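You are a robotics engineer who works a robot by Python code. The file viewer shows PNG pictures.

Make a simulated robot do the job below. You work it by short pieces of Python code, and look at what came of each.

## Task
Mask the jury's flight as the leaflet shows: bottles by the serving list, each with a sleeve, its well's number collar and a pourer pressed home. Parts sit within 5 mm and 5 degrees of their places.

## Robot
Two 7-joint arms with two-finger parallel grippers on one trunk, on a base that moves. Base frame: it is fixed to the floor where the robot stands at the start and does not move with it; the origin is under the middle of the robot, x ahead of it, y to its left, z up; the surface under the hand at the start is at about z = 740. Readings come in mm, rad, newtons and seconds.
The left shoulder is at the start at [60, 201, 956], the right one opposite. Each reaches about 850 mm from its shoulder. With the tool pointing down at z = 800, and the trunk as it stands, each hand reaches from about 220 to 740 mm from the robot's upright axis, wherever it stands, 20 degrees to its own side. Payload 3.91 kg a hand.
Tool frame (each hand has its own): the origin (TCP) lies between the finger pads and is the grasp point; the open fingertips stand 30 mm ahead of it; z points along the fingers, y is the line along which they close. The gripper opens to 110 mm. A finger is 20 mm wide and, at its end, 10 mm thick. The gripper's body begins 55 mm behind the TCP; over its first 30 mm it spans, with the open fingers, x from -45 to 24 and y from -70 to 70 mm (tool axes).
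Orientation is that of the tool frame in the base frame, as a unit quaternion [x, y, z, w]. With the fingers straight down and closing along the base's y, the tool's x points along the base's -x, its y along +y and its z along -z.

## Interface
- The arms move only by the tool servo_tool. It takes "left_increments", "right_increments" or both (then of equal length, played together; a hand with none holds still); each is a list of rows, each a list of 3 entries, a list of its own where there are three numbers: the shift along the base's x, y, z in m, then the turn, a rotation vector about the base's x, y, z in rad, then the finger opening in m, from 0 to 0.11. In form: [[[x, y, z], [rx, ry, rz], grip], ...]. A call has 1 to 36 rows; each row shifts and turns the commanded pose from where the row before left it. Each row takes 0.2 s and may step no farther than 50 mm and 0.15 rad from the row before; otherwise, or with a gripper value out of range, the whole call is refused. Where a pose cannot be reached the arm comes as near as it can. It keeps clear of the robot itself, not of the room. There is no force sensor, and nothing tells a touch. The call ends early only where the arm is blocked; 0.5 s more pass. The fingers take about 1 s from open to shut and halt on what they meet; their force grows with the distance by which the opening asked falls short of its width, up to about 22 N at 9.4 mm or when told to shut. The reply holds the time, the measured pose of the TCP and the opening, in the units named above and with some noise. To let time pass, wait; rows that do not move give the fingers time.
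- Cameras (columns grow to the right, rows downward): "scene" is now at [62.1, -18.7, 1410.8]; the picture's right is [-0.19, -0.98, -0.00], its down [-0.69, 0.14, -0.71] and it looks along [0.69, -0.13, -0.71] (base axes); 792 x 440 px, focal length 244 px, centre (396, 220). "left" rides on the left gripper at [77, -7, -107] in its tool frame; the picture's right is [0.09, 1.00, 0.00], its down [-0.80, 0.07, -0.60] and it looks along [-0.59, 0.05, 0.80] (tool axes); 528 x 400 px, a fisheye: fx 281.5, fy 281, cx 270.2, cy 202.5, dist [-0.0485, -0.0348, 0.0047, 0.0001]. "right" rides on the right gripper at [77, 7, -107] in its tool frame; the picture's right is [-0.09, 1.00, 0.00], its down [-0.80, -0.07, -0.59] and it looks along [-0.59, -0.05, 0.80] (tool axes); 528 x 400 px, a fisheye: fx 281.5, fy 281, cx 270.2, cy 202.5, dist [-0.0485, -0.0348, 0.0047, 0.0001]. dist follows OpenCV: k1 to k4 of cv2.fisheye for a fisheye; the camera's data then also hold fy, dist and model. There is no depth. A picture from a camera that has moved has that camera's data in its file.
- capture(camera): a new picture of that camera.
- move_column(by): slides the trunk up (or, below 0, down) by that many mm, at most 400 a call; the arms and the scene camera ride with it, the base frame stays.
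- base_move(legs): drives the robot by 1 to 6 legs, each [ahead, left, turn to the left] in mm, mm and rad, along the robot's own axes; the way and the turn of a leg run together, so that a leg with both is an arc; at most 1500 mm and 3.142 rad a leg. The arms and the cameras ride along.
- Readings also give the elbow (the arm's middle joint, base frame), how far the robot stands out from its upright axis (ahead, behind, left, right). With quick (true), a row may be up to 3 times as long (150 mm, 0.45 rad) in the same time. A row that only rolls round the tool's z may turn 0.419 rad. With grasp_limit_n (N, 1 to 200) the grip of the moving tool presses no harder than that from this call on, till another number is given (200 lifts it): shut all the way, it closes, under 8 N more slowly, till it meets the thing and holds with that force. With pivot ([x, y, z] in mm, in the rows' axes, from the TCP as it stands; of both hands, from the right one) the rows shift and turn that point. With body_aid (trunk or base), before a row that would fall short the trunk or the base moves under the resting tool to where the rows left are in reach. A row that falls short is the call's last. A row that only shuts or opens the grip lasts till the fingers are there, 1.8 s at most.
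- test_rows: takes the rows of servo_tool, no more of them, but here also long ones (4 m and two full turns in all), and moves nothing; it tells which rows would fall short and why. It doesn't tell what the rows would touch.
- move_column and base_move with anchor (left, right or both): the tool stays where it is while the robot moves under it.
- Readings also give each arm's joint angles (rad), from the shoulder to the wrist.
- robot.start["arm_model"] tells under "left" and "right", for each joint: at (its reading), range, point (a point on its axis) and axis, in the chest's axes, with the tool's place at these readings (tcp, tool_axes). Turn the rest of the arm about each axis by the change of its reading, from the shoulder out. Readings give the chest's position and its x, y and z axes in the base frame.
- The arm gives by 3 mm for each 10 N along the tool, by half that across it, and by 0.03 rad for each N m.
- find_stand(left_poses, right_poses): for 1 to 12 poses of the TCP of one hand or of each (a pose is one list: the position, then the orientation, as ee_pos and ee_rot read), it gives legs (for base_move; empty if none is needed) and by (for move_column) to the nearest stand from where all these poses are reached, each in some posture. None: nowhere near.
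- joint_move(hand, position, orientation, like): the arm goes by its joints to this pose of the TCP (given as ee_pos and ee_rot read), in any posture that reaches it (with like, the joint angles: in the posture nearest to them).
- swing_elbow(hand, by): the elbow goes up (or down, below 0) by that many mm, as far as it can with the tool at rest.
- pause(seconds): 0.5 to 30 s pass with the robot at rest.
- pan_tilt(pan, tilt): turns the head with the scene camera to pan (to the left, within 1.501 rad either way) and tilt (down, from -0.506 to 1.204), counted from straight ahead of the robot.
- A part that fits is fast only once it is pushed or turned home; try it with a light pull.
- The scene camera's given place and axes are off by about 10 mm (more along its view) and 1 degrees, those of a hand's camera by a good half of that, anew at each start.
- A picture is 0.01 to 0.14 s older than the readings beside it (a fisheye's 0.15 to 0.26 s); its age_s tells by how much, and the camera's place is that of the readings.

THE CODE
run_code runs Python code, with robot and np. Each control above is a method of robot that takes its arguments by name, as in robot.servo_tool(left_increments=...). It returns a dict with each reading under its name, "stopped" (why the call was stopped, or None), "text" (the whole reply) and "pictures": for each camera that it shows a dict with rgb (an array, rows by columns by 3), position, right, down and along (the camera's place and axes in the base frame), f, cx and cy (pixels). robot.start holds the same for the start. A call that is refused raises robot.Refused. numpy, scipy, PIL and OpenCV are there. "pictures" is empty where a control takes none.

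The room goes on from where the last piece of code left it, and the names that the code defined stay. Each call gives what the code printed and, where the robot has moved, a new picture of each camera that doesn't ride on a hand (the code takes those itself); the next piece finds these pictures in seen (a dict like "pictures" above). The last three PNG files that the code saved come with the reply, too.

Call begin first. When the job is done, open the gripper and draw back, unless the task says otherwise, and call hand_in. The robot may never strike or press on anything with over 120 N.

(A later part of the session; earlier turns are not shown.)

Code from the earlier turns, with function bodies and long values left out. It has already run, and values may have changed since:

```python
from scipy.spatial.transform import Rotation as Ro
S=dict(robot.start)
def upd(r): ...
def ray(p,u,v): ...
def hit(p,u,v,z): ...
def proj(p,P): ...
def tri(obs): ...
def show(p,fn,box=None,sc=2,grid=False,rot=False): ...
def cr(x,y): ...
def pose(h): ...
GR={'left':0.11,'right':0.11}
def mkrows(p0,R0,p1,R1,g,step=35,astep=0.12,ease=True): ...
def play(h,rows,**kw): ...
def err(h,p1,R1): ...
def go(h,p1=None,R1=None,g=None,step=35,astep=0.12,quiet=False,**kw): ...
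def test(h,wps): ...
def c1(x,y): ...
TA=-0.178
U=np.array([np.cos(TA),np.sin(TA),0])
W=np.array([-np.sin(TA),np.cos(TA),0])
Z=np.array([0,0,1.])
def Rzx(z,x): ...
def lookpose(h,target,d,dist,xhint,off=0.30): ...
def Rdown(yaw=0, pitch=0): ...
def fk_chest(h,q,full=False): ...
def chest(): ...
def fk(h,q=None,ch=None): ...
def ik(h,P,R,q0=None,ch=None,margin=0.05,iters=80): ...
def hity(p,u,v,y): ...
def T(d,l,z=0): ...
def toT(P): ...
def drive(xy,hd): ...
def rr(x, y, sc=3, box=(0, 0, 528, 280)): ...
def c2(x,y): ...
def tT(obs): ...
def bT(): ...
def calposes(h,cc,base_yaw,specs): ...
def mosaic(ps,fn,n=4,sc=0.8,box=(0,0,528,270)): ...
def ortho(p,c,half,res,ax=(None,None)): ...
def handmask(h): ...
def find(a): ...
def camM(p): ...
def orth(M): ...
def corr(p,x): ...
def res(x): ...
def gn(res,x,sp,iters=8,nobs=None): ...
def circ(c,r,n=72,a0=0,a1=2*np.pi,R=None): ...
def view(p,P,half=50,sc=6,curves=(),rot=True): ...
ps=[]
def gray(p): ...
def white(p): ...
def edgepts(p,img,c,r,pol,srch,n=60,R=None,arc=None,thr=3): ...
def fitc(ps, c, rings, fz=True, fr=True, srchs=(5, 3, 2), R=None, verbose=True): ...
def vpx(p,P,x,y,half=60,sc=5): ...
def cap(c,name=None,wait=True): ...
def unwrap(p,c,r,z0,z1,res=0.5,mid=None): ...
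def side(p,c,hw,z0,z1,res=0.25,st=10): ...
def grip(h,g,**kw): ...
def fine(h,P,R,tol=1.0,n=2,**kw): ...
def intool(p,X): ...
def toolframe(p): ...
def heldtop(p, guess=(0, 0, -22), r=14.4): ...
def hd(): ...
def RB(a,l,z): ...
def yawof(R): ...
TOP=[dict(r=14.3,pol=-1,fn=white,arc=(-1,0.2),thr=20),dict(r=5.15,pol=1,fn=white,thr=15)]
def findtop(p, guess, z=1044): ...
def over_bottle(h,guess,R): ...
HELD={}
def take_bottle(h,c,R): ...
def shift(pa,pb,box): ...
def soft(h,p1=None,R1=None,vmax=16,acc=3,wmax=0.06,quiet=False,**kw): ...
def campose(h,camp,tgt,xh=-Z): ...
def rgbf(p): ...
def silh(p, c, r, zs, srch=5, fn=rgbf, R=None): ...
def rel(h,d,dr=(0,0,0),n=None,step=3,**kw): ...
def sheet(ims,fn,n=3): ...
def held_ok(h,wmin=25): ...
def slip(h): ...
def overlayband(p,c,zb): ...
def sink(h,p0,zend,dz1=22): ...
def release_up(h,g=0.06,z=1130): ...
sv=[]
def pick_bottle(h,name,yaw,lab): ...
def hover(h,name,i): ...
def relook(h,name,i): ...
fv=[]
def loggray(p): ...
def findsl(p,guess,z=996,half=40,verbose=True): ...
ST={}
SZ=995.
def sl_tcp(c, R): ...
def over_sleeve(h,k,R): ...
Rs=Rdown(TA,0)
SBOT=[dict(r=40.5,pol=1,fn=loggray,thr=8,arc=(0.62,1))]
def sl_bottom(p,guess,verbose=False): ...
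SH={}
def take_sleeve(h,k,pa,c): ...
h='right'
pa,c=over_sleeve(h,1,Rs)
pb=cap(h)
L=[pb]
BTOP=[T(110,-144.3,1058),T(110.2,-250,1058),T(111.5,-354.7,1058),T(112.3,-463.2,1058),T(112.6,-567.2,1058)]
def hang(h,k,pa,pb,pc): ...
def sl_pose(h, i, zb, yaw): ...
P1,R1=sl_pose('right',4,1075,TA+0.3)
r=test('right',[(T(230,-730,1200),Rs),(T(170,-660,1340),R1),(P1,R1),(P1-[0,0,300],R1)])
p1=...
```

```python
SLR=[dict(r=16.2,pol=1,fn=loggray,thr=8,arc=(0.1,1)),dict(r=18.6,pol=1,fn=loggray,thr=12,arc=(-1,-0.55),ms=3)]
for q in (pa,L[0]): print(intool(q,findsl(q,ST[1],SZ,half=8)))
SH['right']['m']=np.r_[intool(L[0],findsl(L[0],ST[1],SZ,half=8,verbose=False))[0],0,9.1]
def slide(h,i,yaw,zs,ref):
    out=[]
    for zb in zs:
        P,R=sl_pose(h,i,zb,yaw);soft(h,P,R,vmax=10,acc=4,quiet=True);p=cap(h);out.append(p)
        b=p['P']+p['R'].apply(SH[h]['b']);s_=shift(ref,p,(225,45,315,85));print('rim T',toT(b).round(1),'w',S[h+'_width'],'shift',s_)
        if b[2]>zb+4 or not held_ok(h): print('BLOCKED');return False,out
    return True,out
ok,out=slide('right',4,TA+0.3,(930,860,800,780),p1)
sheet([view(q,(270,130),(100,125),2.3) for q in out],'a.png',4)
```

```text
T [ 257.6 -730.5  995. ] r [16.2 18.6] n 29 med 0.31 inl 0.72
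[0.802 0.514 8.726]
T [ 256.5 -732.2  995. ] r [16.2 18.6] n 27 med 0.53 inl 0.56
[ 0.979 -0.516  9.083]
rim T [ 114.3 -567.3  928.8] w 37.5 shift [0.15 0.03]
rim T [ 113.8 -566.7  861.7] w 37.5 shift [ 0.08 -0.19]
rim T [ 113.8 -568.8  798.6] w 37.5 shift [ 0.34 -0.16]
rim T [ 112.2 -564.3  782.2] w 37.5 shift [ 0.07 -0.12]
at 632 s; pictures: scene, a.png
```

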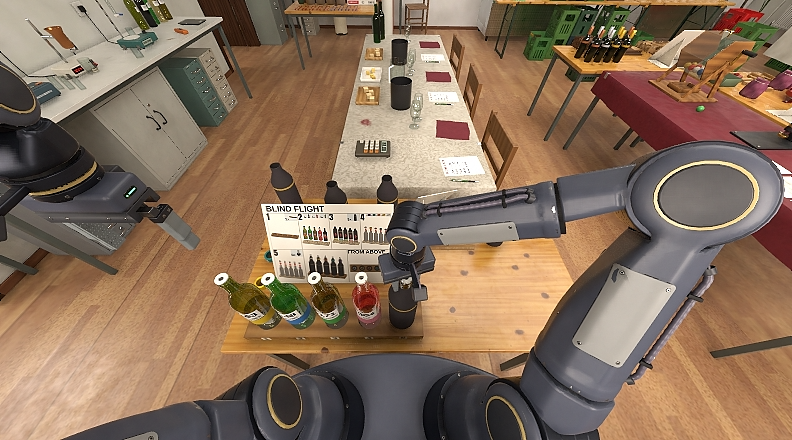

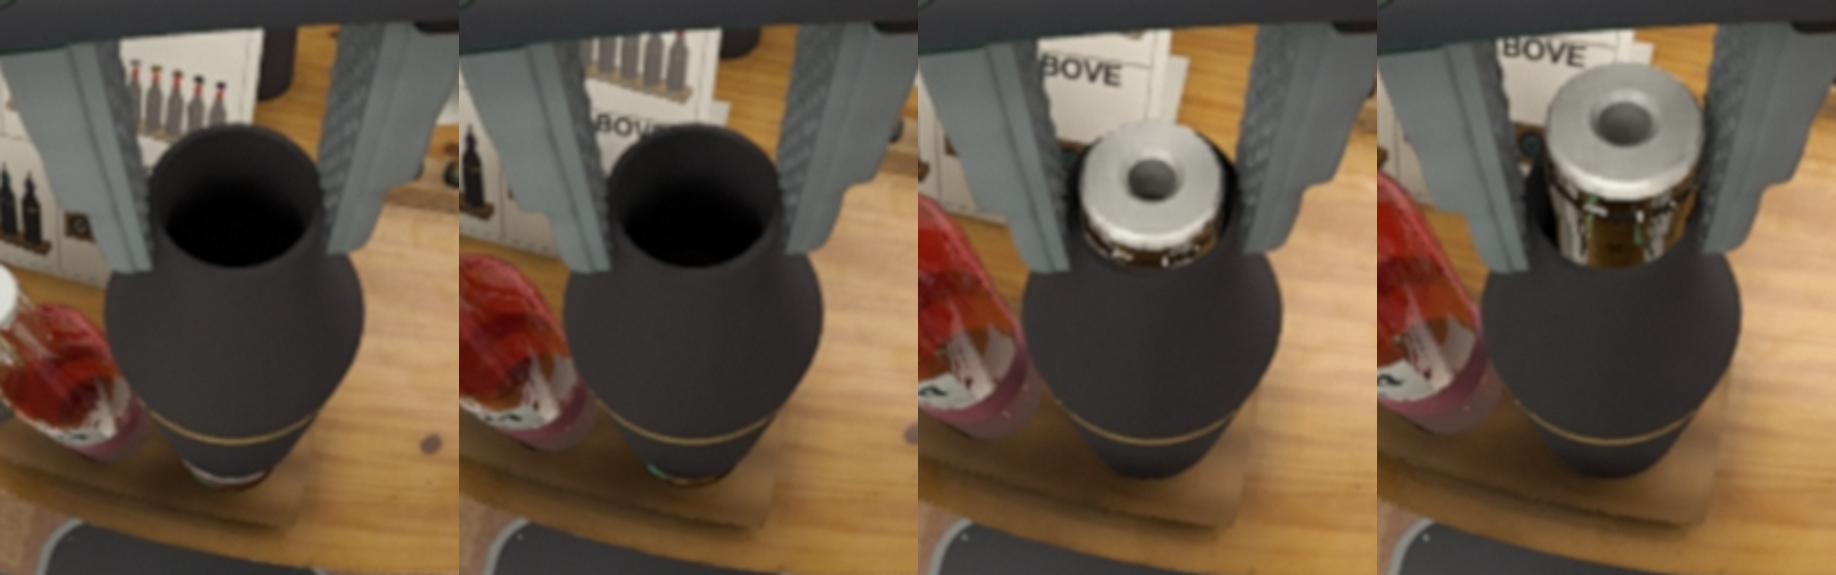

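```python
h='right'
rel(h,-10.5*Z-1.0*W);p=cap(h);print(toT(p['P']+p['R'].apply(SH[h]['b'])),shift(out[-1],p,(225,45,315,85)))
release_up(h,z=1110);p=cap(h);c=findtop(p,BTOP[4],1058)
sheet([view(p,(270,130),(110,125),3)],'a.png')
def camT(p):
    # tool position from the bottle top as seen (free of reading noise in position)
    X=fitc([p],c,TOP,fz=False,fr=False,srchs=(6,3,2),verbose=False)[0];return -(toT(X)-toT(p['P']))[:2]
cum=np.zeros(3);log=[]
for d in [(0,0,10),(0,0,-10),(0,0,10),(0,0,-10),(1,0,0),(1,0,0),(1,0,0),(-1,0,0),(-1,0,0),(-1,0,0),(0,.5,0),(0,.5,0),(0,-3,0),(0,3,0),(0,0,-3),(0,0,3),(0,0,0)]:
    cum+=d;upd(robot.servo_tool(right_increments=[[((d[0]*U+d[1]*W+d[2]*Z)/1000).tolist(),[0,0,0],GR[h]]]));p=cap(h)
    print(d,'fused-cum',(toT(p['P'])-cum).round(1),'cam-cum',(camT(p)-cum[:2]).round(2),((p['R']*Rdown(TA+0.3).inv()).as_rotvec()*1e3).round(0))
```

```text
right T [ 113.1 -565.8 1044.2] w 37.5
[ 112.601 -565.3    780.581] [-0.04 -0.02]
T [ 112.5 -566.7 1058. ] r [14.3   5.15] n 96 med 0.38 inl 0.89
(0, 0, 10) fused-cum [ 112.3 -566.3 1109.4] cam-cum [1.41 0.32] [-2.  2.  1.]
(0, 0, -10) fused-cum [ 111.1 -565.  1109.9] cam-cum [0.47 1.31] [-2.  3. -0.]
(0, 0, 10) fused-cum [ 112.1 -565.7 1109.4] cam-cum [0.73 0.92] [-1.  2.  1.]
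(0, 0, -10) fused-cum [ 111.5 -566.5 1109.5] cam-cum [0.65 0.36] [-1.  3.  1.]
(1, 0, 0) fused-cum [ 111.9 -566.9 1108.5] cam-cum [0.97 0.01] [-2.  2.  1.]
(1, 0, 0) fused-cum [ 112.3 -567.2 1109.4] cam-cum [0.77 0.58] [-2.  2.  1.]
(1, 0, 0) fused-cum [ 112.2 -566.9 1109.1] cam-cum [0.6  0.07] [-2.  2.  1.]
(-1, 0, 0) fused-cum [ 111.6 -566.7 1109.4] cam-cum [0.91 0.72] [-2.  2.  1.]
(-1, 0, 0) fused-cum [ 112.9 -566.7 1109.3] cam-cum [1.17 0.85] [-3.  2.  1.]
(-1, 0, 0) fused-cum [ 114.  -566.6 1109.3] cam-cum [2.22 0.78] [-3.  2.  1.]
(0, 0.5, 0) fused-cum [ 114.6 -566.5 1109.9] cam-cum [2.07 0.83] [-2.  2.  2.]
(0, 0.5, 0) fused-cum [ 112.9 -566.  1108.9] cam-cum [1.38 1.05] [-2.  2.  0.]
(0, -3, 0) fused-cum [ 114.  -566.8 1109.6] cam-cum [2.35 0.36] [-2.  3.  1.]
(0, 3, 0) fused-cum [ 113.3 -568.2 1108.9] cam-cum [1.58 0.01] [-3.  2.  1.]
(0, 0, -3) fused-cum [ 113.7 -565.6 1109.3] cam-cum [2.25 1.15] [-1.  3.  1.]
(0, 0, 3) fused-cum [ 113.9 -566.3 1108.9] cam-cum [1.13 0.36] [-2.  2.  1.]
(0, 0, 0) fused-cum [ 114.  -566.2 1108.9] cam-cum [1.42 0.55] [-2.  2.  1.]
at 654 s; pictures: scene, a.png
```

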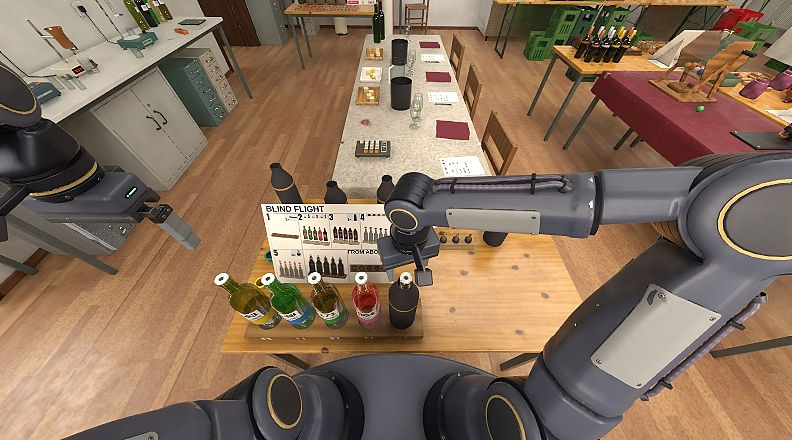

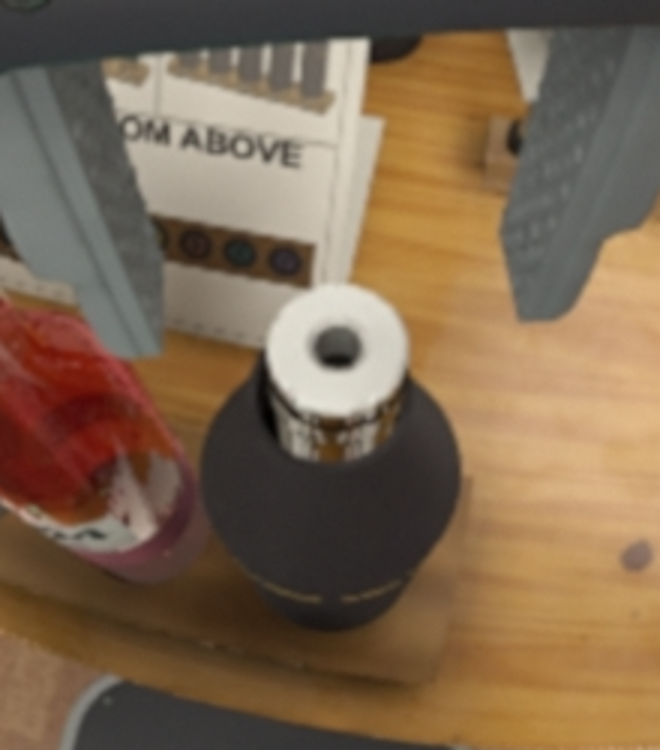

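```python
go('right',T(112,-640,1200),quiet=True)
p1,R1=campose('right',T(150,-900,900),T(112,-567,890));print(toT(p1))
q,e=ik('right',p1,R1);print(e,toT(fk('right',q)[2]))
r=test('right',[(T(150,-800,1150),Rdown(TA+1.2,0.5)),(p1,R1)])
```

```text
[ 142.65  -773.849  938.194]
4.1624555965287635e-05 [[-146.054 -684.388  985.111]
 [-146.194 -739.433 1136.334]
 [ -92.104 -812.203 1181.767]
 [  34.102 -982.168 1287.611]
 [  75.904 -977.104 1197.076]
 [ 164.657 -966.525 1004.672]
 [ 157.126 -900.74   981.961]]
every row is in reach
at 655 s; pictures: scene
```

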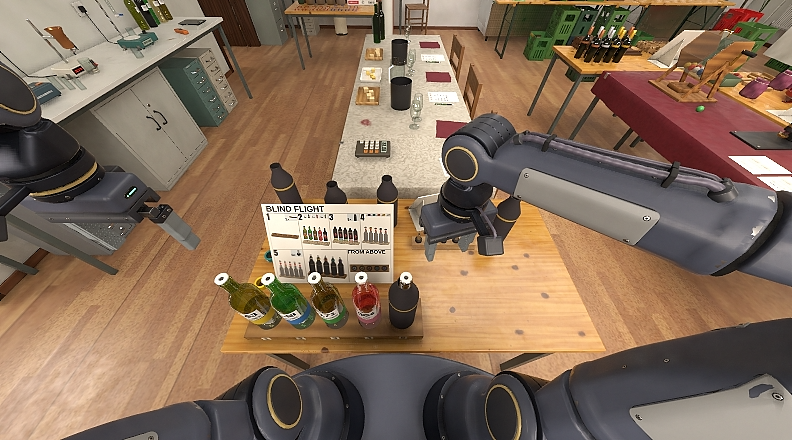

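```python
go('right',T(150,-800,1150),Rdown(TA+1.2,0.5),g=0.11,quiet=True);go('right',p1,R1,quiet=True)
pv=cap('right');print(toT(S['right_elbow']))
sheet([side(pv,BTOP[4],55,740,860,res=.15),side(pv,BTOP[4],55,960,1080,res=.15)],'a.png');show(pv,'b.png',(0,0,528,280),3,rot=True)
```

```text
right at [ 456.8 -463.4  939. ] err [ 1.6 -4.5 -0.8] [-0.002 -0.002 -0.001] w 109.9 t 660.5
[  27.654 -990.148 1288.   ]
at 661 s; pictures: scene, a.png, b.png
```

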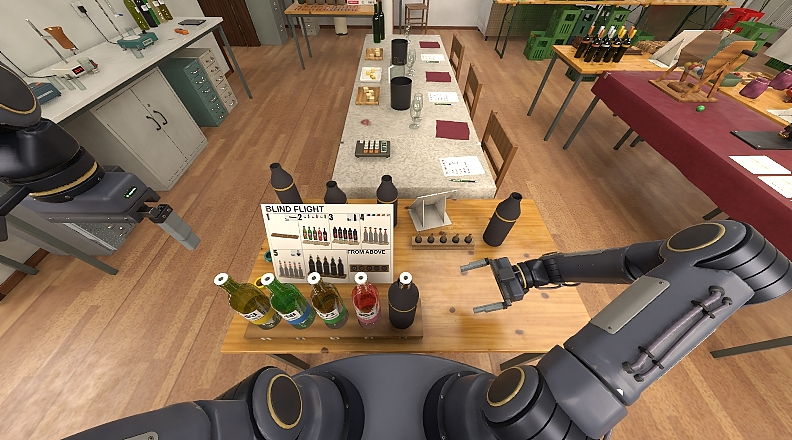

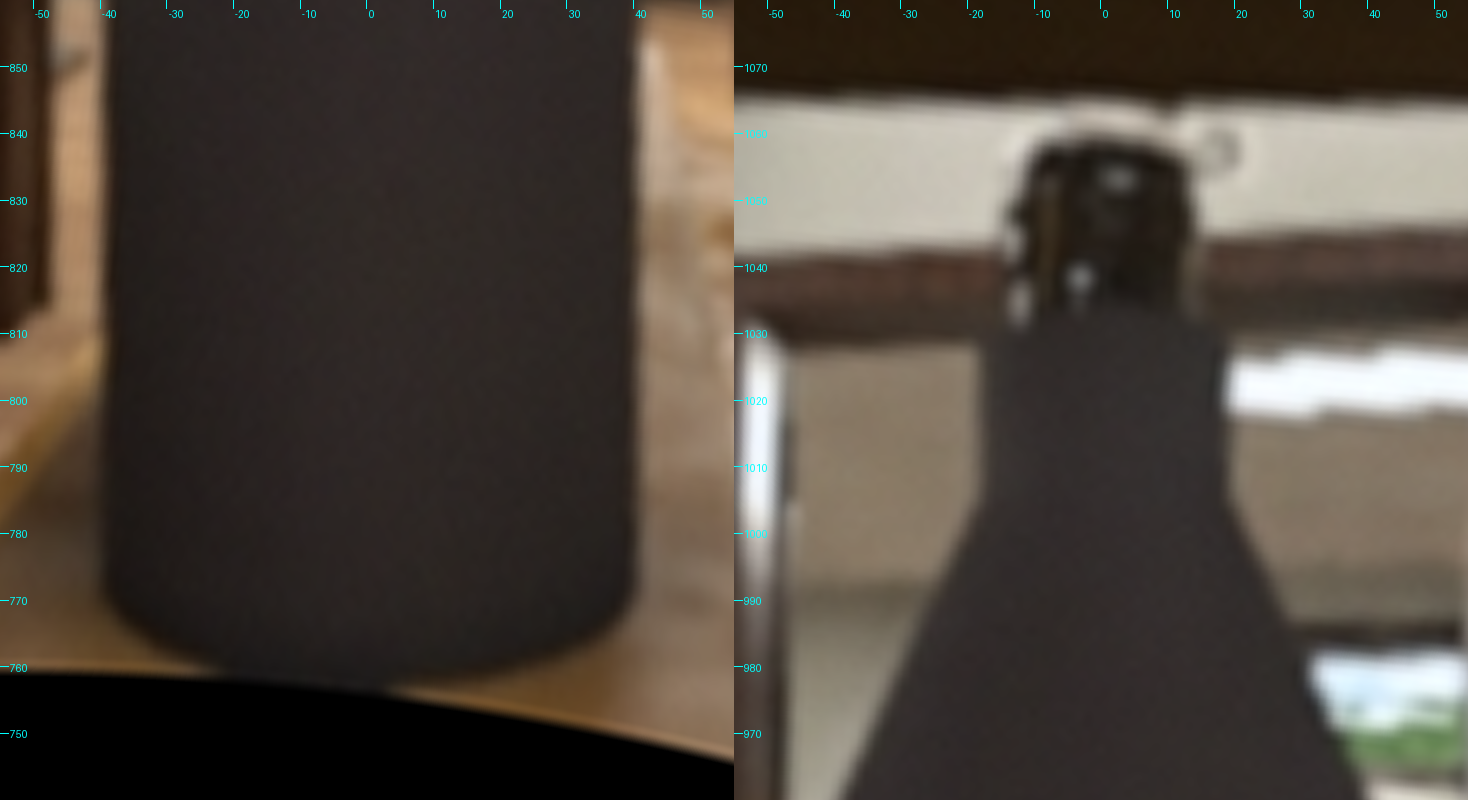

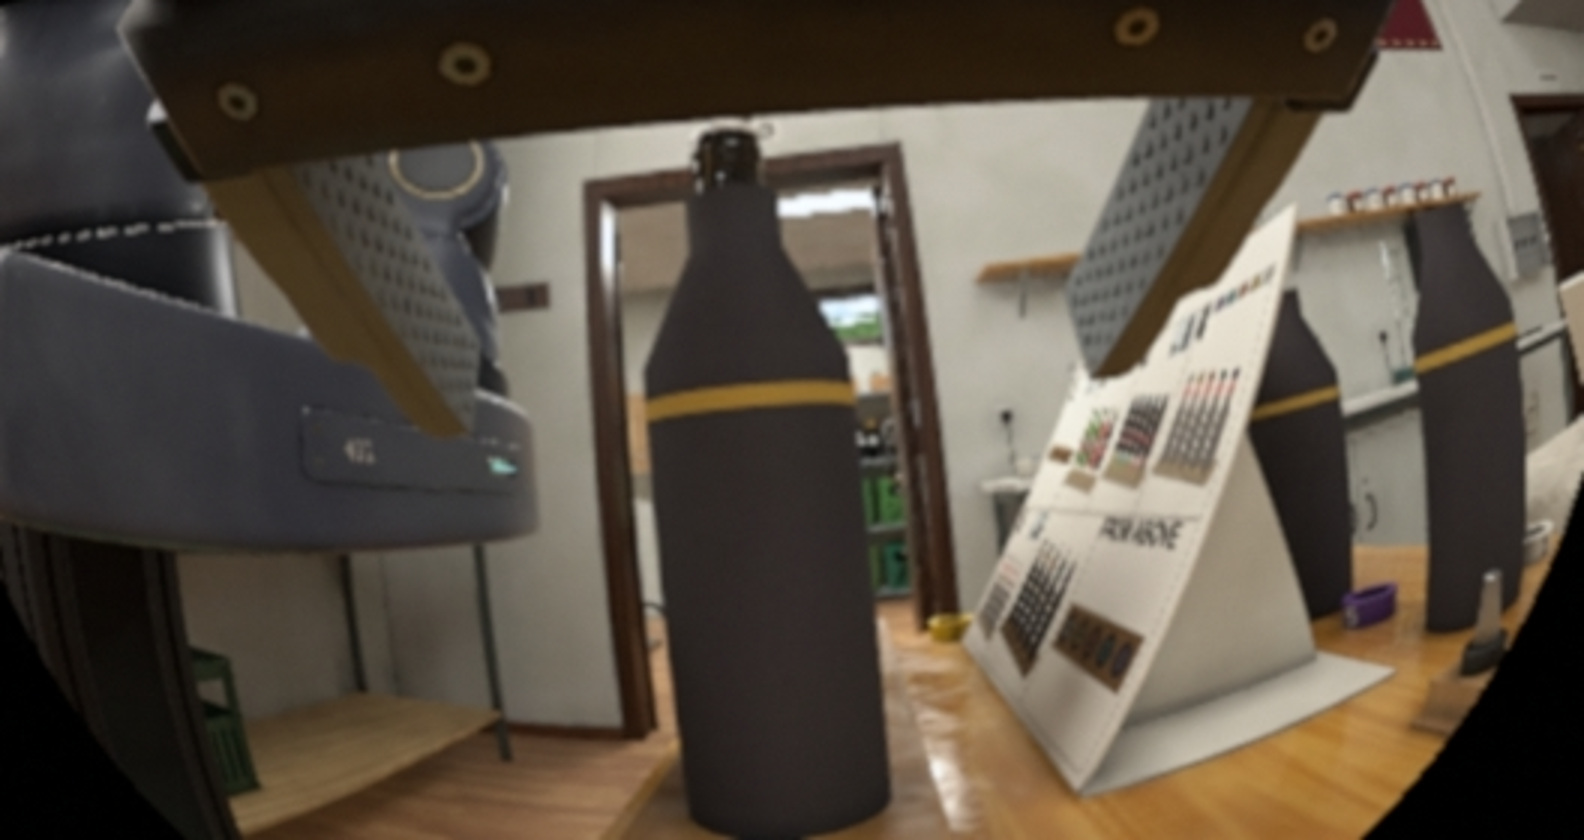

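```python
def pick_sleeve(h,k,R):
    for attempt in range(3):
        pa,c=over_sleeve(h,k,R)
        w=grip(h,0.0,grasp_limit_n=200);pb=cap(h)
        soft(h,pose(h)[0]+[0,0,60],None,vmax=10,acc=4,quiet=True);pc=cap(h);print('w',w,S[h+'_width'])
        if held_ok(h): break
        print('SLIPPED');grip(h,0.07);return False
    hang(h,k,pa,pb,pc);SH[h]['m']=(SH[h]['m']+intool(pa,c)*[1,0,1])/2
    sheet([view(q,(270,130),(110,125),2.6) for q in (pa,pb,pc)],'b.png');return True
go('right',T(150,-850,1150),Rdown(TA+0.8,0.4),quiet=True);go('right',T(250,-900,1220),Rs,quiet=True)
drive(T(-180,-610),TA)
go('right',np.r_[ST[2][:2],1130],Rs,quiet=True)
ok=pick_sleeve('right',2,Rs)
```

```text
right at [ 453.2 -548.7 1149.7] err [-1.1  4.6  0.3] [ 0.006 -0.003 -0.005] w 109.9 t 663.6
base [172.6, -247.7, -0.176] T [-177.597 -607.748] t 667.3
T [ 437.  -952.2  995. ] r [16.2 18.6] n 49 med 0.14 inl 0.98
T [ 436.7 -952.5  995. ] r [16.2 18.6] n 48 med 0.22 inl 0.94
T [ 436. -952.  995.] r [16.2 18.6] n 45 med 0.46 inl 0.6
mouth in tool [-0.6  0.   7.5] wanted [0. 0. 9.]
w 38.9 39.3
bias [-0.2  0.5 -0. ] mouth [-0.3  0.   6.7] bottom [ -1.2  -0.3 261.7] len 255.0
at 678 s; pictures: scene, a.png, b.png
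```

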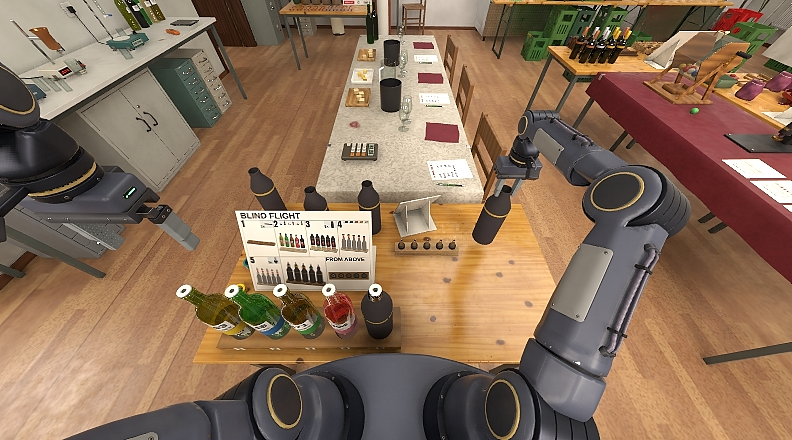

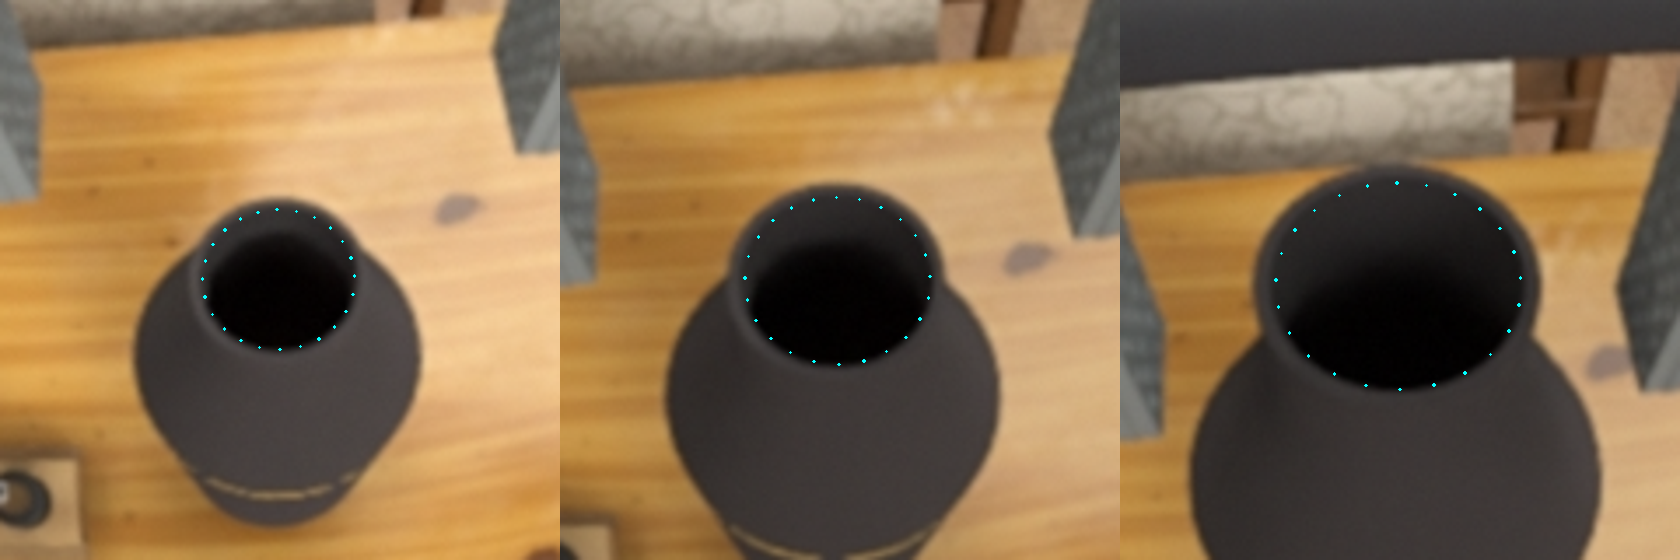

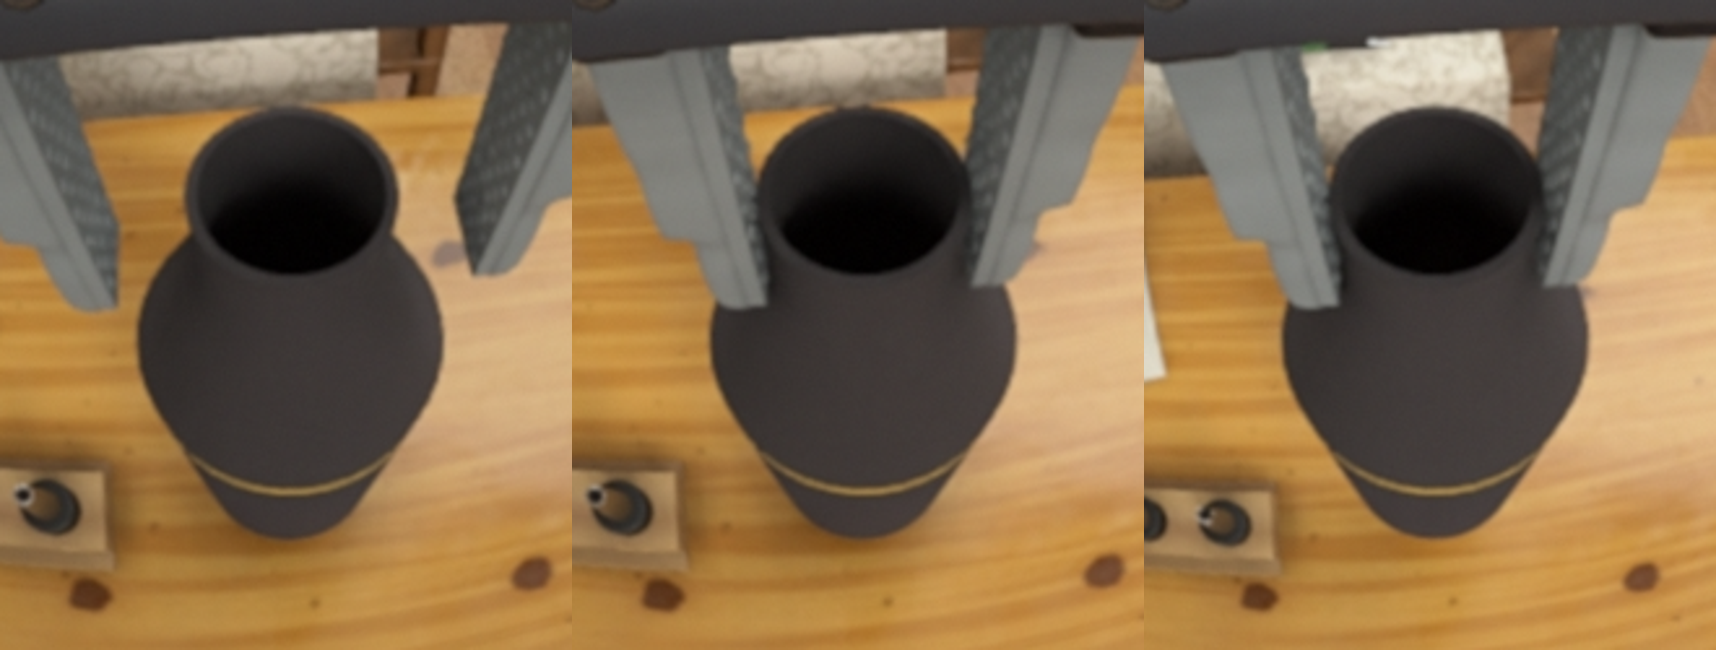

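```python
def sl_tcp(c,R): return np.r_[c[:2],SZ-9]-R.apply([0,0,20])
def nudge(h,P,R,gain=1.0,vmax=10,acc=4,p=None,zgain=1.0):
    P0,R0=(p['P'],p['R']) if p else pose(h)
    d=np.asarray(P)-P0;d[:2]*=gain;d[2]*=zgain;dr=(R*R0.inv()).as_rotvec()*gain
    Pm,Rm=pose(h);return soft(h,Pm+d,Ro.from_rotvec(dr)*Rm,vmax=vmax,acc=acc,quiet=True)
def slide(h,i,yaw,zs,p):
    out=[];ref=p
    for zb in zs:
        P,R=sl_pose(h,i,zb,yaw);nudge(h,P,R,0.6,p=p);p=cap(h);out.append(p)
        b=p['P']+p['R'].apply(SH[h]['b']);m=p['P']+p['R'].apply(SH[h]['m']);s_=shift(ref,p,(225,45,315,85))
        print('rim off',(toT(b)-toT(BTOP[i]))[:2].round(1),'z',b[2].round(1),'mouth off',(toT(m)-toT(BTOP[i]))[:2].round(1),'w',S[h+'_width'],'shift',s_)
        if b[2]>zb+3 or not held_ok(h): print('BLOCKED');return False,out
    return True,out
def put_sleeve(h,i,yaw,via):
    P1,R1=sl_pose(h,i,1075,yaw)
    wp=[(P,R1 if R is None else R) for P,R in via]+[(P1,R1)]
    r=test(h,wp+[(P1-[0,0,300],R1)]);assert 'every row' in r['text']
    for P,R in wp: soft(h,P,R,vmax=28,acc=7,quiet=True);assert held_ok(h)
    p=cap(h);ok,out=slide(h,i,yaw,(1020,975,930,860,800,785,776),p)
    sheet([view(q,(270,130),(100,125),2.3) for q in [out[0],out[len(out)//2]]+out[-2:]],'a.png',4);return ok
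ok=put_sleeve('right',3,TA+0.4,[(T(300,-850,1180),Rs),(T(170,-680,1338),None),(T(125,-560,1338),None)])
```

```text
every row is in reach
rim off [ 1.4 -2.9] z 1020.9 mouth off [ 0.4 -1.3] w 39.3 shift [2.68 1.66]
rim off [0.1 0.7] z 976.6 mouth off [1.5 0.3] w 39.3 shift [-1.34  0.69]
rim off [-0.   0.4] z 929.4 mouth off [-0.5  0.2] w 39.3 shift [-3.12  0.36]
rim off [-0.2  0.7] z 859.8 mouth off [-1.2  0.9] w 39.3 shift [-0.76  0.29]
rim off [-0.2 -0.6] z 799.7 mouth off [-0.3 -0.7] w 39.3 shift [-3.07 -0.08]
rim off [-1.1 -0.5] z 784.4 mouth off [-0.8 -0.3] w 39.3 shift [-1.49 -0.18]
rim off [ 0.2 -0.5] z 777.0 mouth off [0.7 0. ] w 39.3 shift [-1.47 -0.1 ]
at 706 s; pictures: scene, a.png
```

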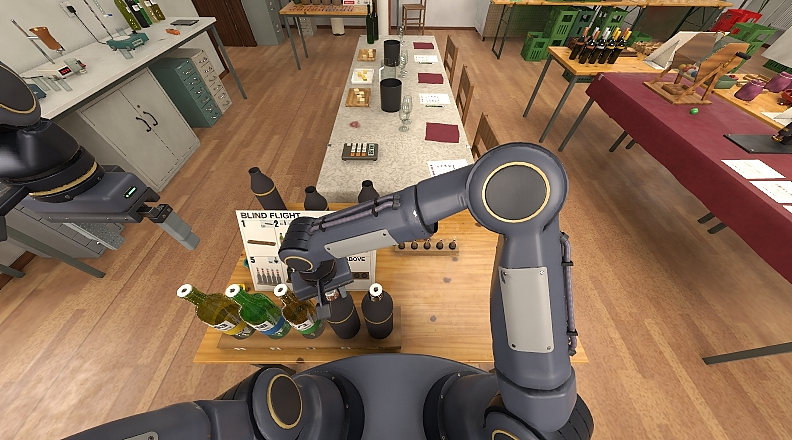

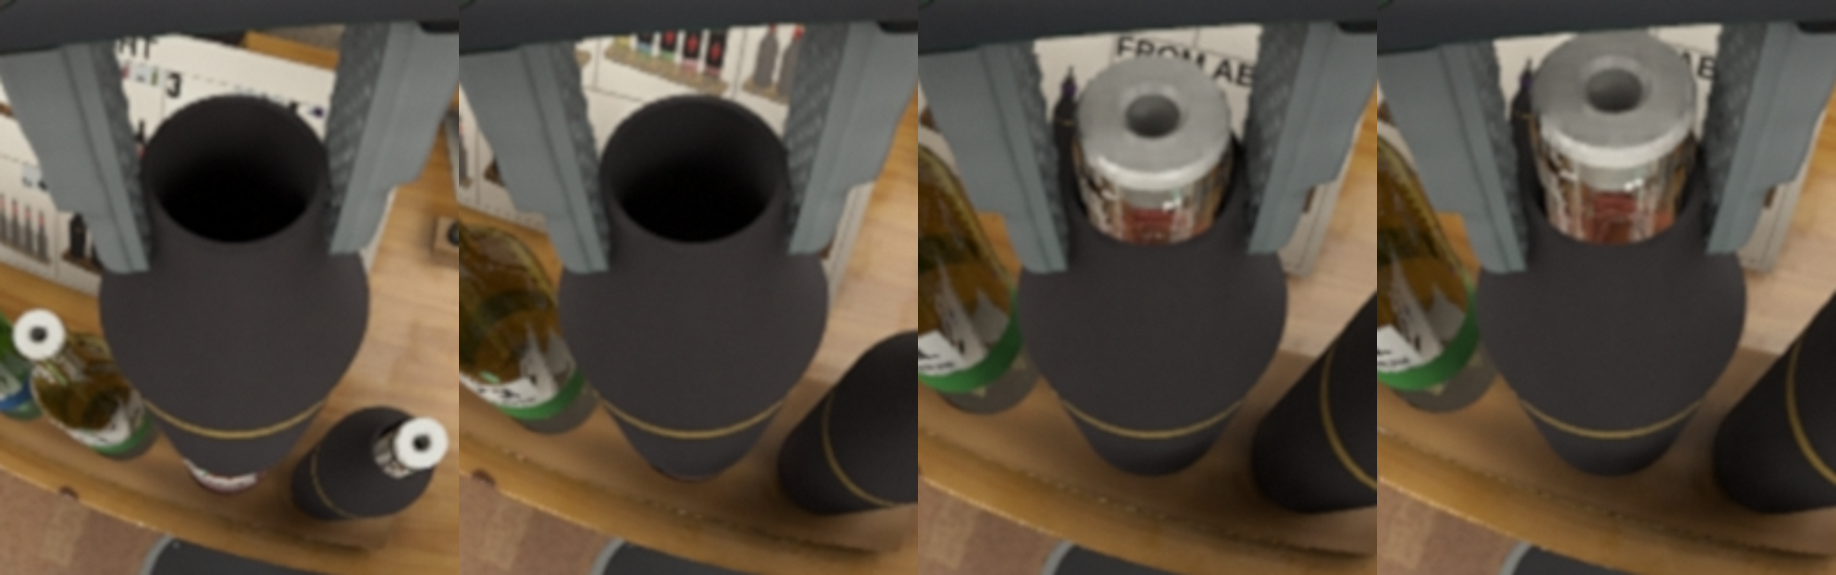

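```python
def finish_sleeve(h,i):
    rel(h,-3*Z);release_up(h,z=1115);p=cap(h);c=findtop(p,BTOP[i],1058);BTOP[i]=(BTOP[i]+c)/2
    sheet([view(p,(270,120),(110,120),3,[circ(np.r_[c[:2],773],40.5,60),circ(np.r_[c[:2],1028],18.6,40)])],'c.png')
finish_sleeve('right',3)
go('right',T(150,-560,1230),quiet=True)
drive(T(-165,-400),TA)
ST[5]=T(520,-512,995);Rt=Rdown(TA,0.33);g=sl_tcp(ST[5],Rt)
r=test('right',[(g+[0,0,150],Rt),(g,Rt),(g+[0,0,130],Rt),(T(462,-520,1285),Rt),(T(250,-450,1340),Rt),(T(105,-355,1340),Rt),(T(105,-355,1035),Rt)])
print(toT(S['right_elbow']))
```

```text
right T [ 111.7 -462.3 1035. ] w 39.3
T [ 111.7 -463.8 1058. ] r [14.3   5.15] n 97 med 0.45 inl 0.71
base [221.6, -48.7, -0.175] T [-164.607 -403.216] t 712.5
every row is in reach
[  40.994 -645.236 1441.4  ]
at 713 s; pictures: scene, c.png
```

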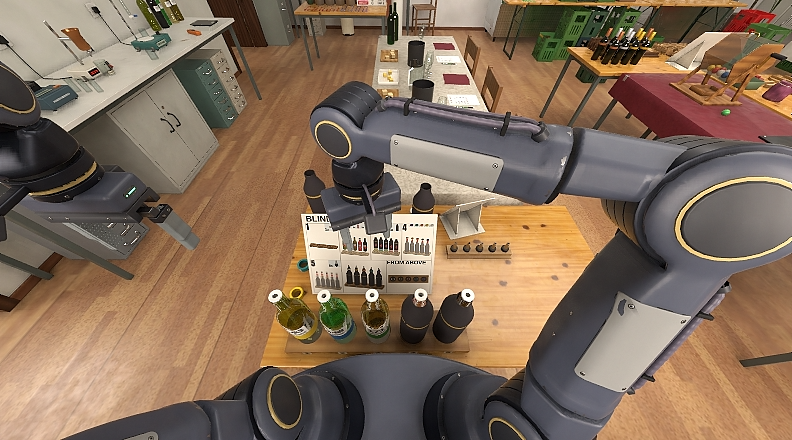

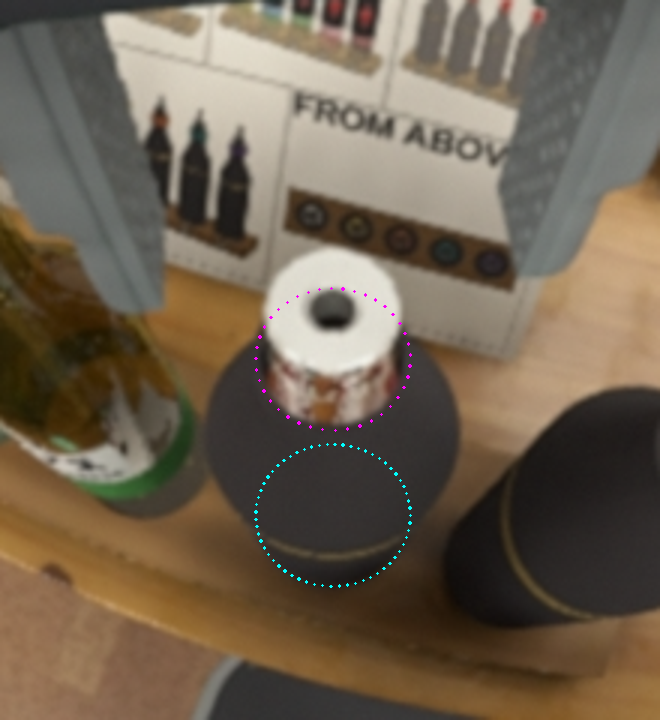

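```python
f1=lambda x,y:(478-(x%949)/2.217-.5,270-y/2.217-.5)
f2=lambda x,y:(528-(x%924)/1.75-.5,270-(y%472)/1.75-.5)
print('TL',tT([(fv[0],*f1(361,159)),(ps[2],*rr(1523,456)),(sv[1],*f2(961,69))]))
print('TR',tT([(fv[1],*f1(1536,178)),(sv[1],*f2(1266,131)),(pv,*rr(1293,207))]))
```

```text
TL (array([ 389.3, -117.7, 1005.4]), [(np.float64(-0.4), np.float64(-0.5)), (np.float64(-0.7), np.float64(0.1)), (np.float64(0.1), np.float64(-0.0))])
TR (array([ 387.3, -537. , 1005.2]), [(np.float64(0.3), np.float64(-0.8)), (np.float64(1.2), np.float64(-1.2)), (np.float64(-0.9), np.float64(1.9))])
at 713 s; pictures: none, as the robot has not moved
```

```python
go('right',g+[0,0,170],Rt,quiet=True)
h='right';pa,c=over_sleeve(h,5,Rt);print(toT(fk(h)[2]))
w=grip(h,0.0,grasp_limit_n=200);pb=cap(h)
soft(h,pose(h)[0]+[0,0,60],None,vmax=10,acc=4,quiet=True);pc=cap(h);print('w',w,S[h+'_width'])
def hang2(h,k,pa,pb):
    c=findsl(pa,ST[k],SZ,half=8);m=intool(pa,c);m[1]=0
    SH[h]=dict(m=m,b=m+pa['R'].inv().apply([0,0,-255]),R=pa['R']);SH[h]['b'][1]=0;print(SH[h]['m'],SH[h]['b'])
hang2(h,5,pa,pb)
sheet([view(q,(270,125),(110,125),2.6,[circ(q['P']+q['R'].apply(SH[h]['m'])-[0,0,86],41.3,90)]) for q in (pa,pb,pc)],'b.png')
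```

```text
T [ 523.2 -512.3  995. ] r [16.2 18.6] n 46 med 0.16 inl 0.98
T [ 521.9 -513.6  995. ] r [16.2 18.6] n 50 med 0.14 inl 0.98
T [ 523.  -513.4  995. ] r [16.2 18.6] n 50 med 0.18 inl 0.84
mouth in tool [-4.  -0.1 13. ] wanted [-2.9 -0.  11.5]
[[-104.061 -549.973  984.867]
 [-103.946 -604.992 1136.095]
 [ -16.94  -618.828 1186.321]
 [ 186.212 -651.195 1303.344]
 [ 269.776 -607.374 1270.681]
 [ 447.401 -514.437 1201.231]
 [ 469.899 -514.098 1134.944]]
w 37.6 37.6
T [ 523.  -513.4  995. ] r [16.2 18.6] n 50 med 0.18 inl 0.84
[-4.046  0.    13.029] [ 77.648   0.    254.586]
at 726 s; pictures: scene, a.png, b.png
```

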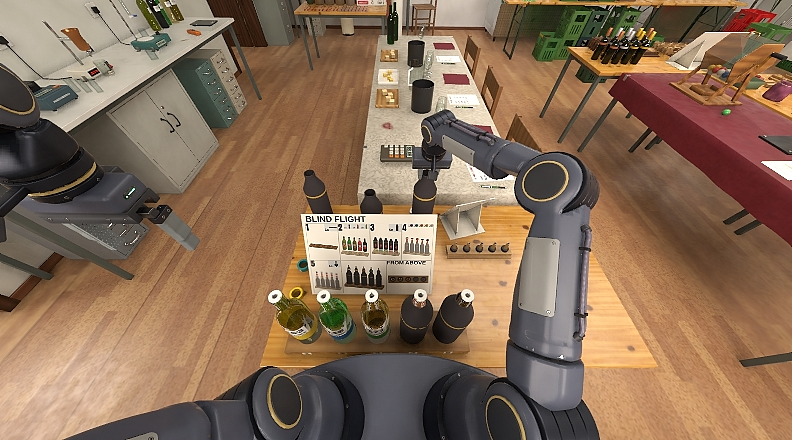

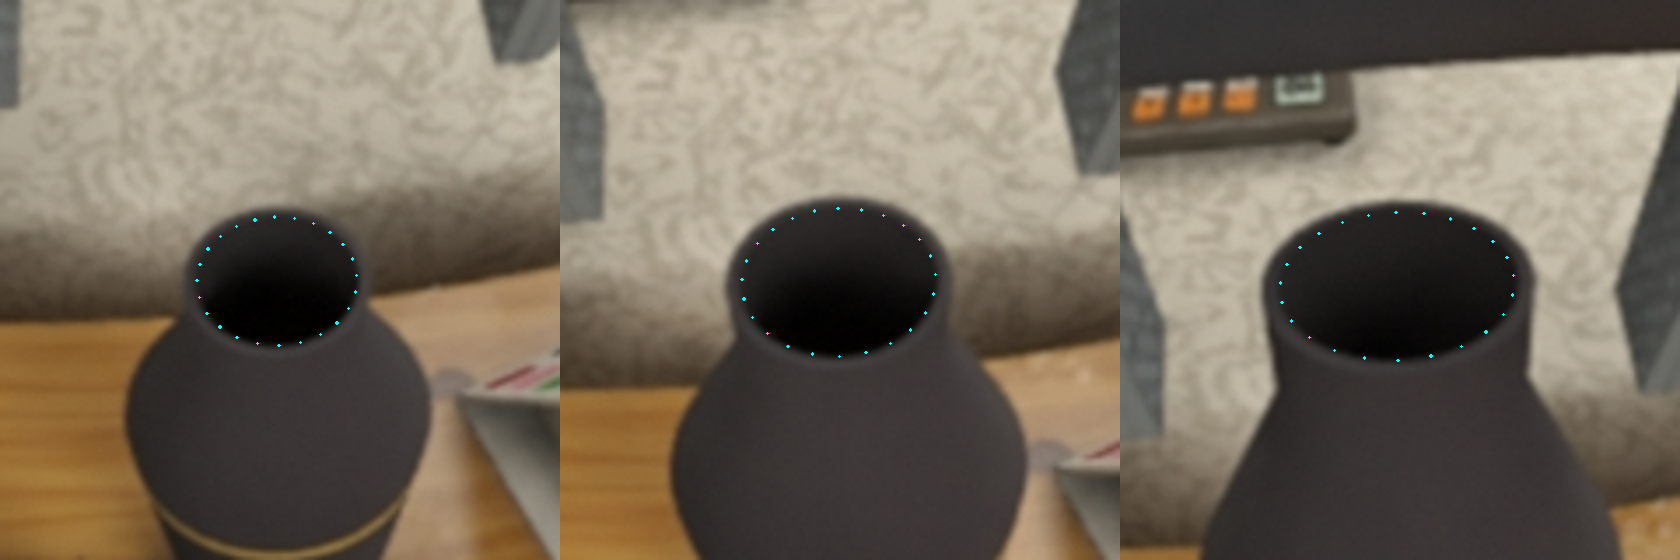

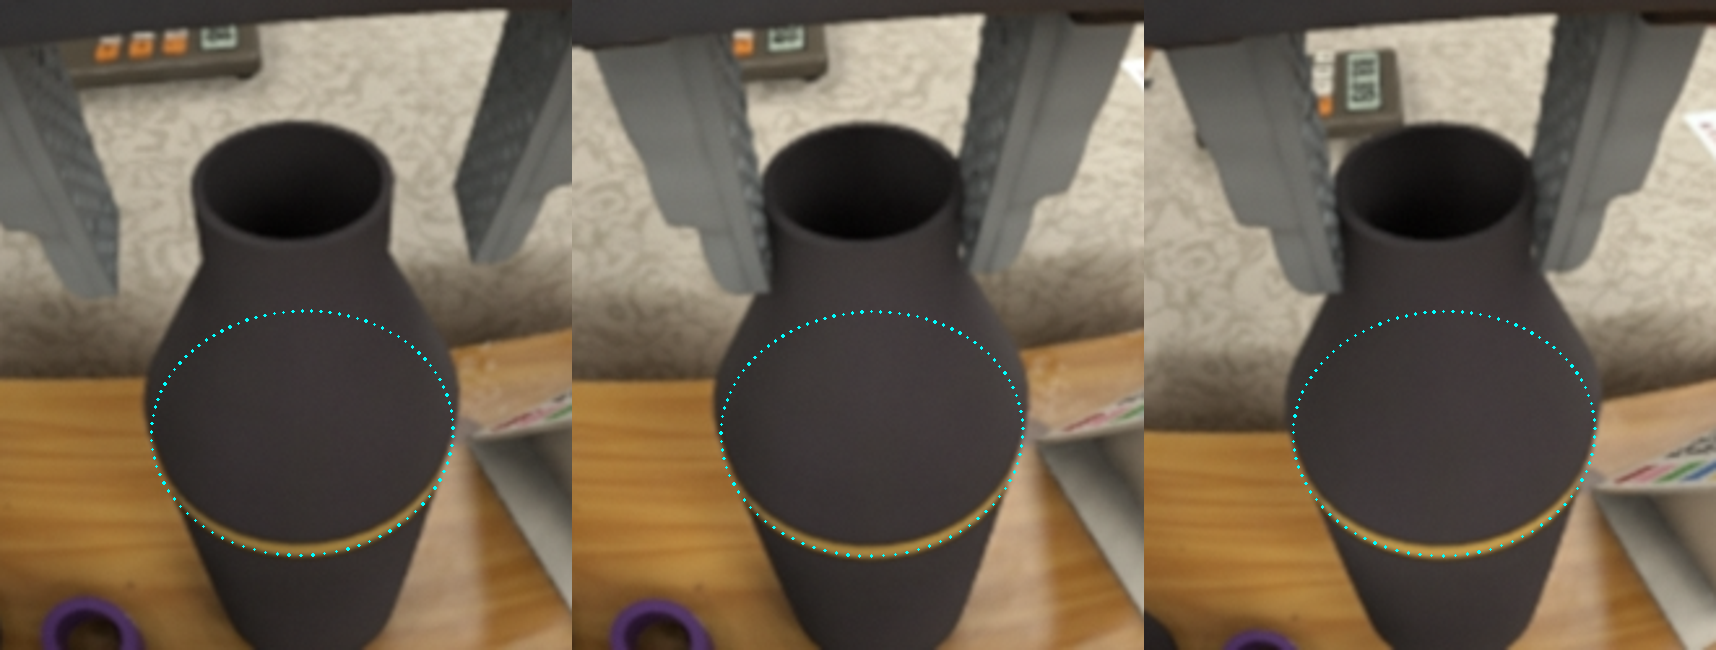

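```python
SH[h]['b']+=[1,0,0]
ok=put_sleeve('right',2,TA+0.3,[(T(512,-513,1140),Rt),(T(462,-520,1295),Rt),(T(250,-450,1345),None)])
```

```text
every row is in reach
rim off [-0.7 -0.7] z 1022.1 mouth off [-0.2 -0.4] w 37.6 shift [-0.31 -0.17]
rim off [ 0.7 -0.4] z 974.7 mouth off [ 1.1 -0.4] w 37.6 shift [-0.28 -0.15]
right T [ 102.5 -356.6 1192.7] err [ 1.9 -1.5  3.5] [-0.    -0.001  0.001] w 37.6 t 742.7
rim off [-0.9  0.5] z 927.0 mouth off [-0.7  0.8] w 37.6 shift [-0.36 -0.24]
rim off [-1.2 -1.5] z 862.1 mouth off [-0.8 -1.4] w 37.6 shift [-0.34 -0.23]
rim off [0.9 0.1] z 799.5 mouth off [0.2 0.8] w 37.6 shift [-0.26 -0.31]
rim off [-0.4 -2. ] z 785.0 mouth off [-0.8 -1.4] w 37.6 shift [-0.33 -0.42]
rim off [ 0.7 -1.1] z 775.9 mouth off [-0.  -0.6] w 37.6 shift [-0.29 -0.55]
at 752 s; pictures: scene, a.png
```

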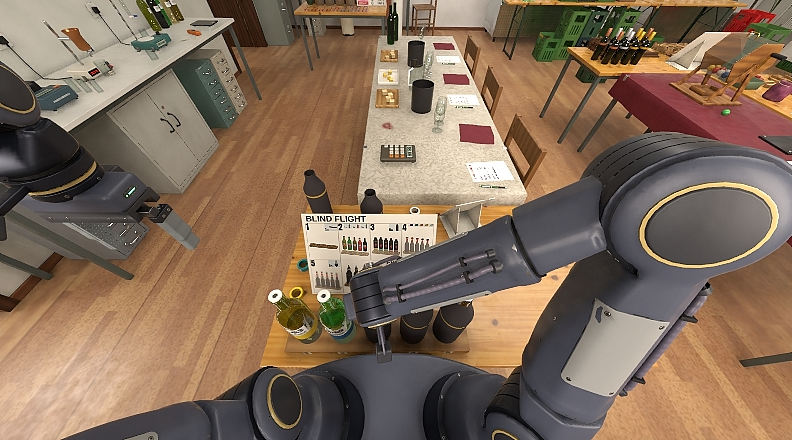

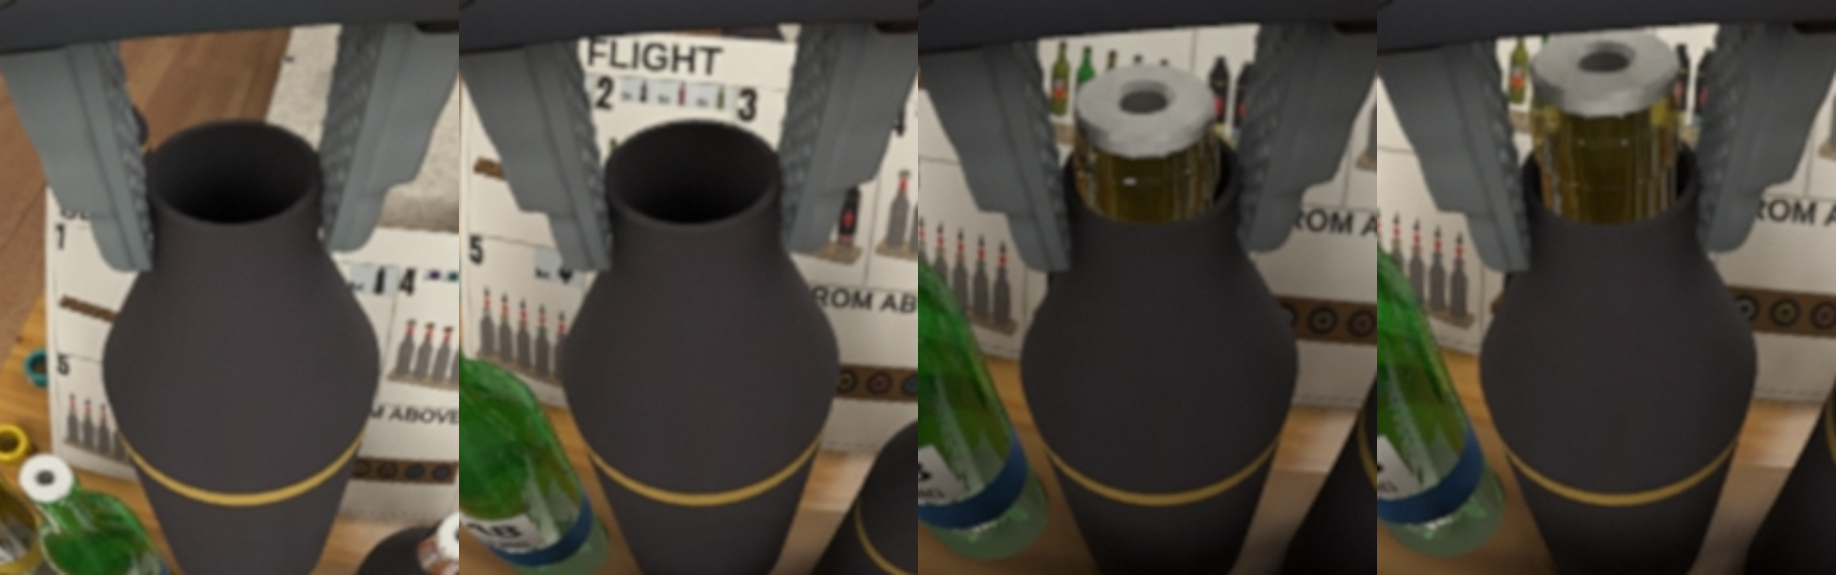

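```python
finish_sleeve('right',2)
go('right',T(150,-420,1220),quiet=True);go('right',RB(300,-400,1280),Rdown(hd(),0),g=0.11,quiet=True)
def pick_tilt(h,k,Rt):
    g=sl_tcp(ST[k],Rt)
    go(h,g+[0,0,170],Rt,quiet=True)
    pa,c=over_sleeve(h,k,Rt);print('elbow',toT(fk(h)[2][3]))
    w=grip(h,0.0,grasp_limit_n=200);pb=cap(h)
    soft(h,pose(h)[0]+[0,0,60],None,vmax=10,acc=4,quiet=True);pc=cap(h);print('w',w,S[h+'_width'])
    hang2(h,k,pa,pb)
    sheet([view(q,(270,125),(110,125),2.6,[circ(q['P']+q['R'].apply(SH[h]['m'])-[0,0,86],41.3,90)]) for q in (pa,pb,pc)],'b.png')
    return held_ok(h)
ST[4][2]=SZ;Rt=Rdown(TA,0.28);g=sl_tcp(ST[4],Rt)
r=test('left',[(g+[0,0,170],Rt),(g,Rt),(g+[0,0,130],Rt),(T(452,-321,1295),Rt),(T(250,-280,1345),Rt),(T(105,-250,1340),Rt),(T(105,-250,1035),Rt)])
if 'every row' in r['text']: ok=pick_tilt('left',4,Rt)
```

```text
right T [ 103.9 -357.8 1039.4] w 37.6
right at [ 492.4  -52.6 1119.7] err [ 1.   0.5 -4.7] [ 0.    -0.002 -0.   ] w 59.8 t 754.2
T [ 110.9 -355.2 1058. ] r [14.3   5.15] n 97 med 0.37 inl 0.93
every row is in reach
T [ 492.1 -321.9  995. ] r [16.2 18.6] n 44 med 0.15 inl 0.84
left at [ 873.4  -85.9 1046.8] err [3.4 1.9 3.4] [-0.003 -0.006 -0.002] w 69.5 t 766.4
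T [ 490.3 -322.7  995. ] r [16.2 18.6] n 50 med 0.12 inl 0.96
T [ 491.4 -321.9  995. ] r [16.2 18.6] n 50 med 0.37 inl 0.74
mouth in tool [-1.3  1.1 14.4] wanted [-2.5  0.  11.4]
elbow [ 181.178 -163.379 1311.041]
w 38.5 0.0
T [ 491.4 -321.9  995. ] r [16.2 18.6] n 50 med 0.37 inl 0.74
[-1.256  0.    14.383] [ 69.887   0.    259.258]
at 773 s; pictures: scene, c.png, a.png, b.png
```

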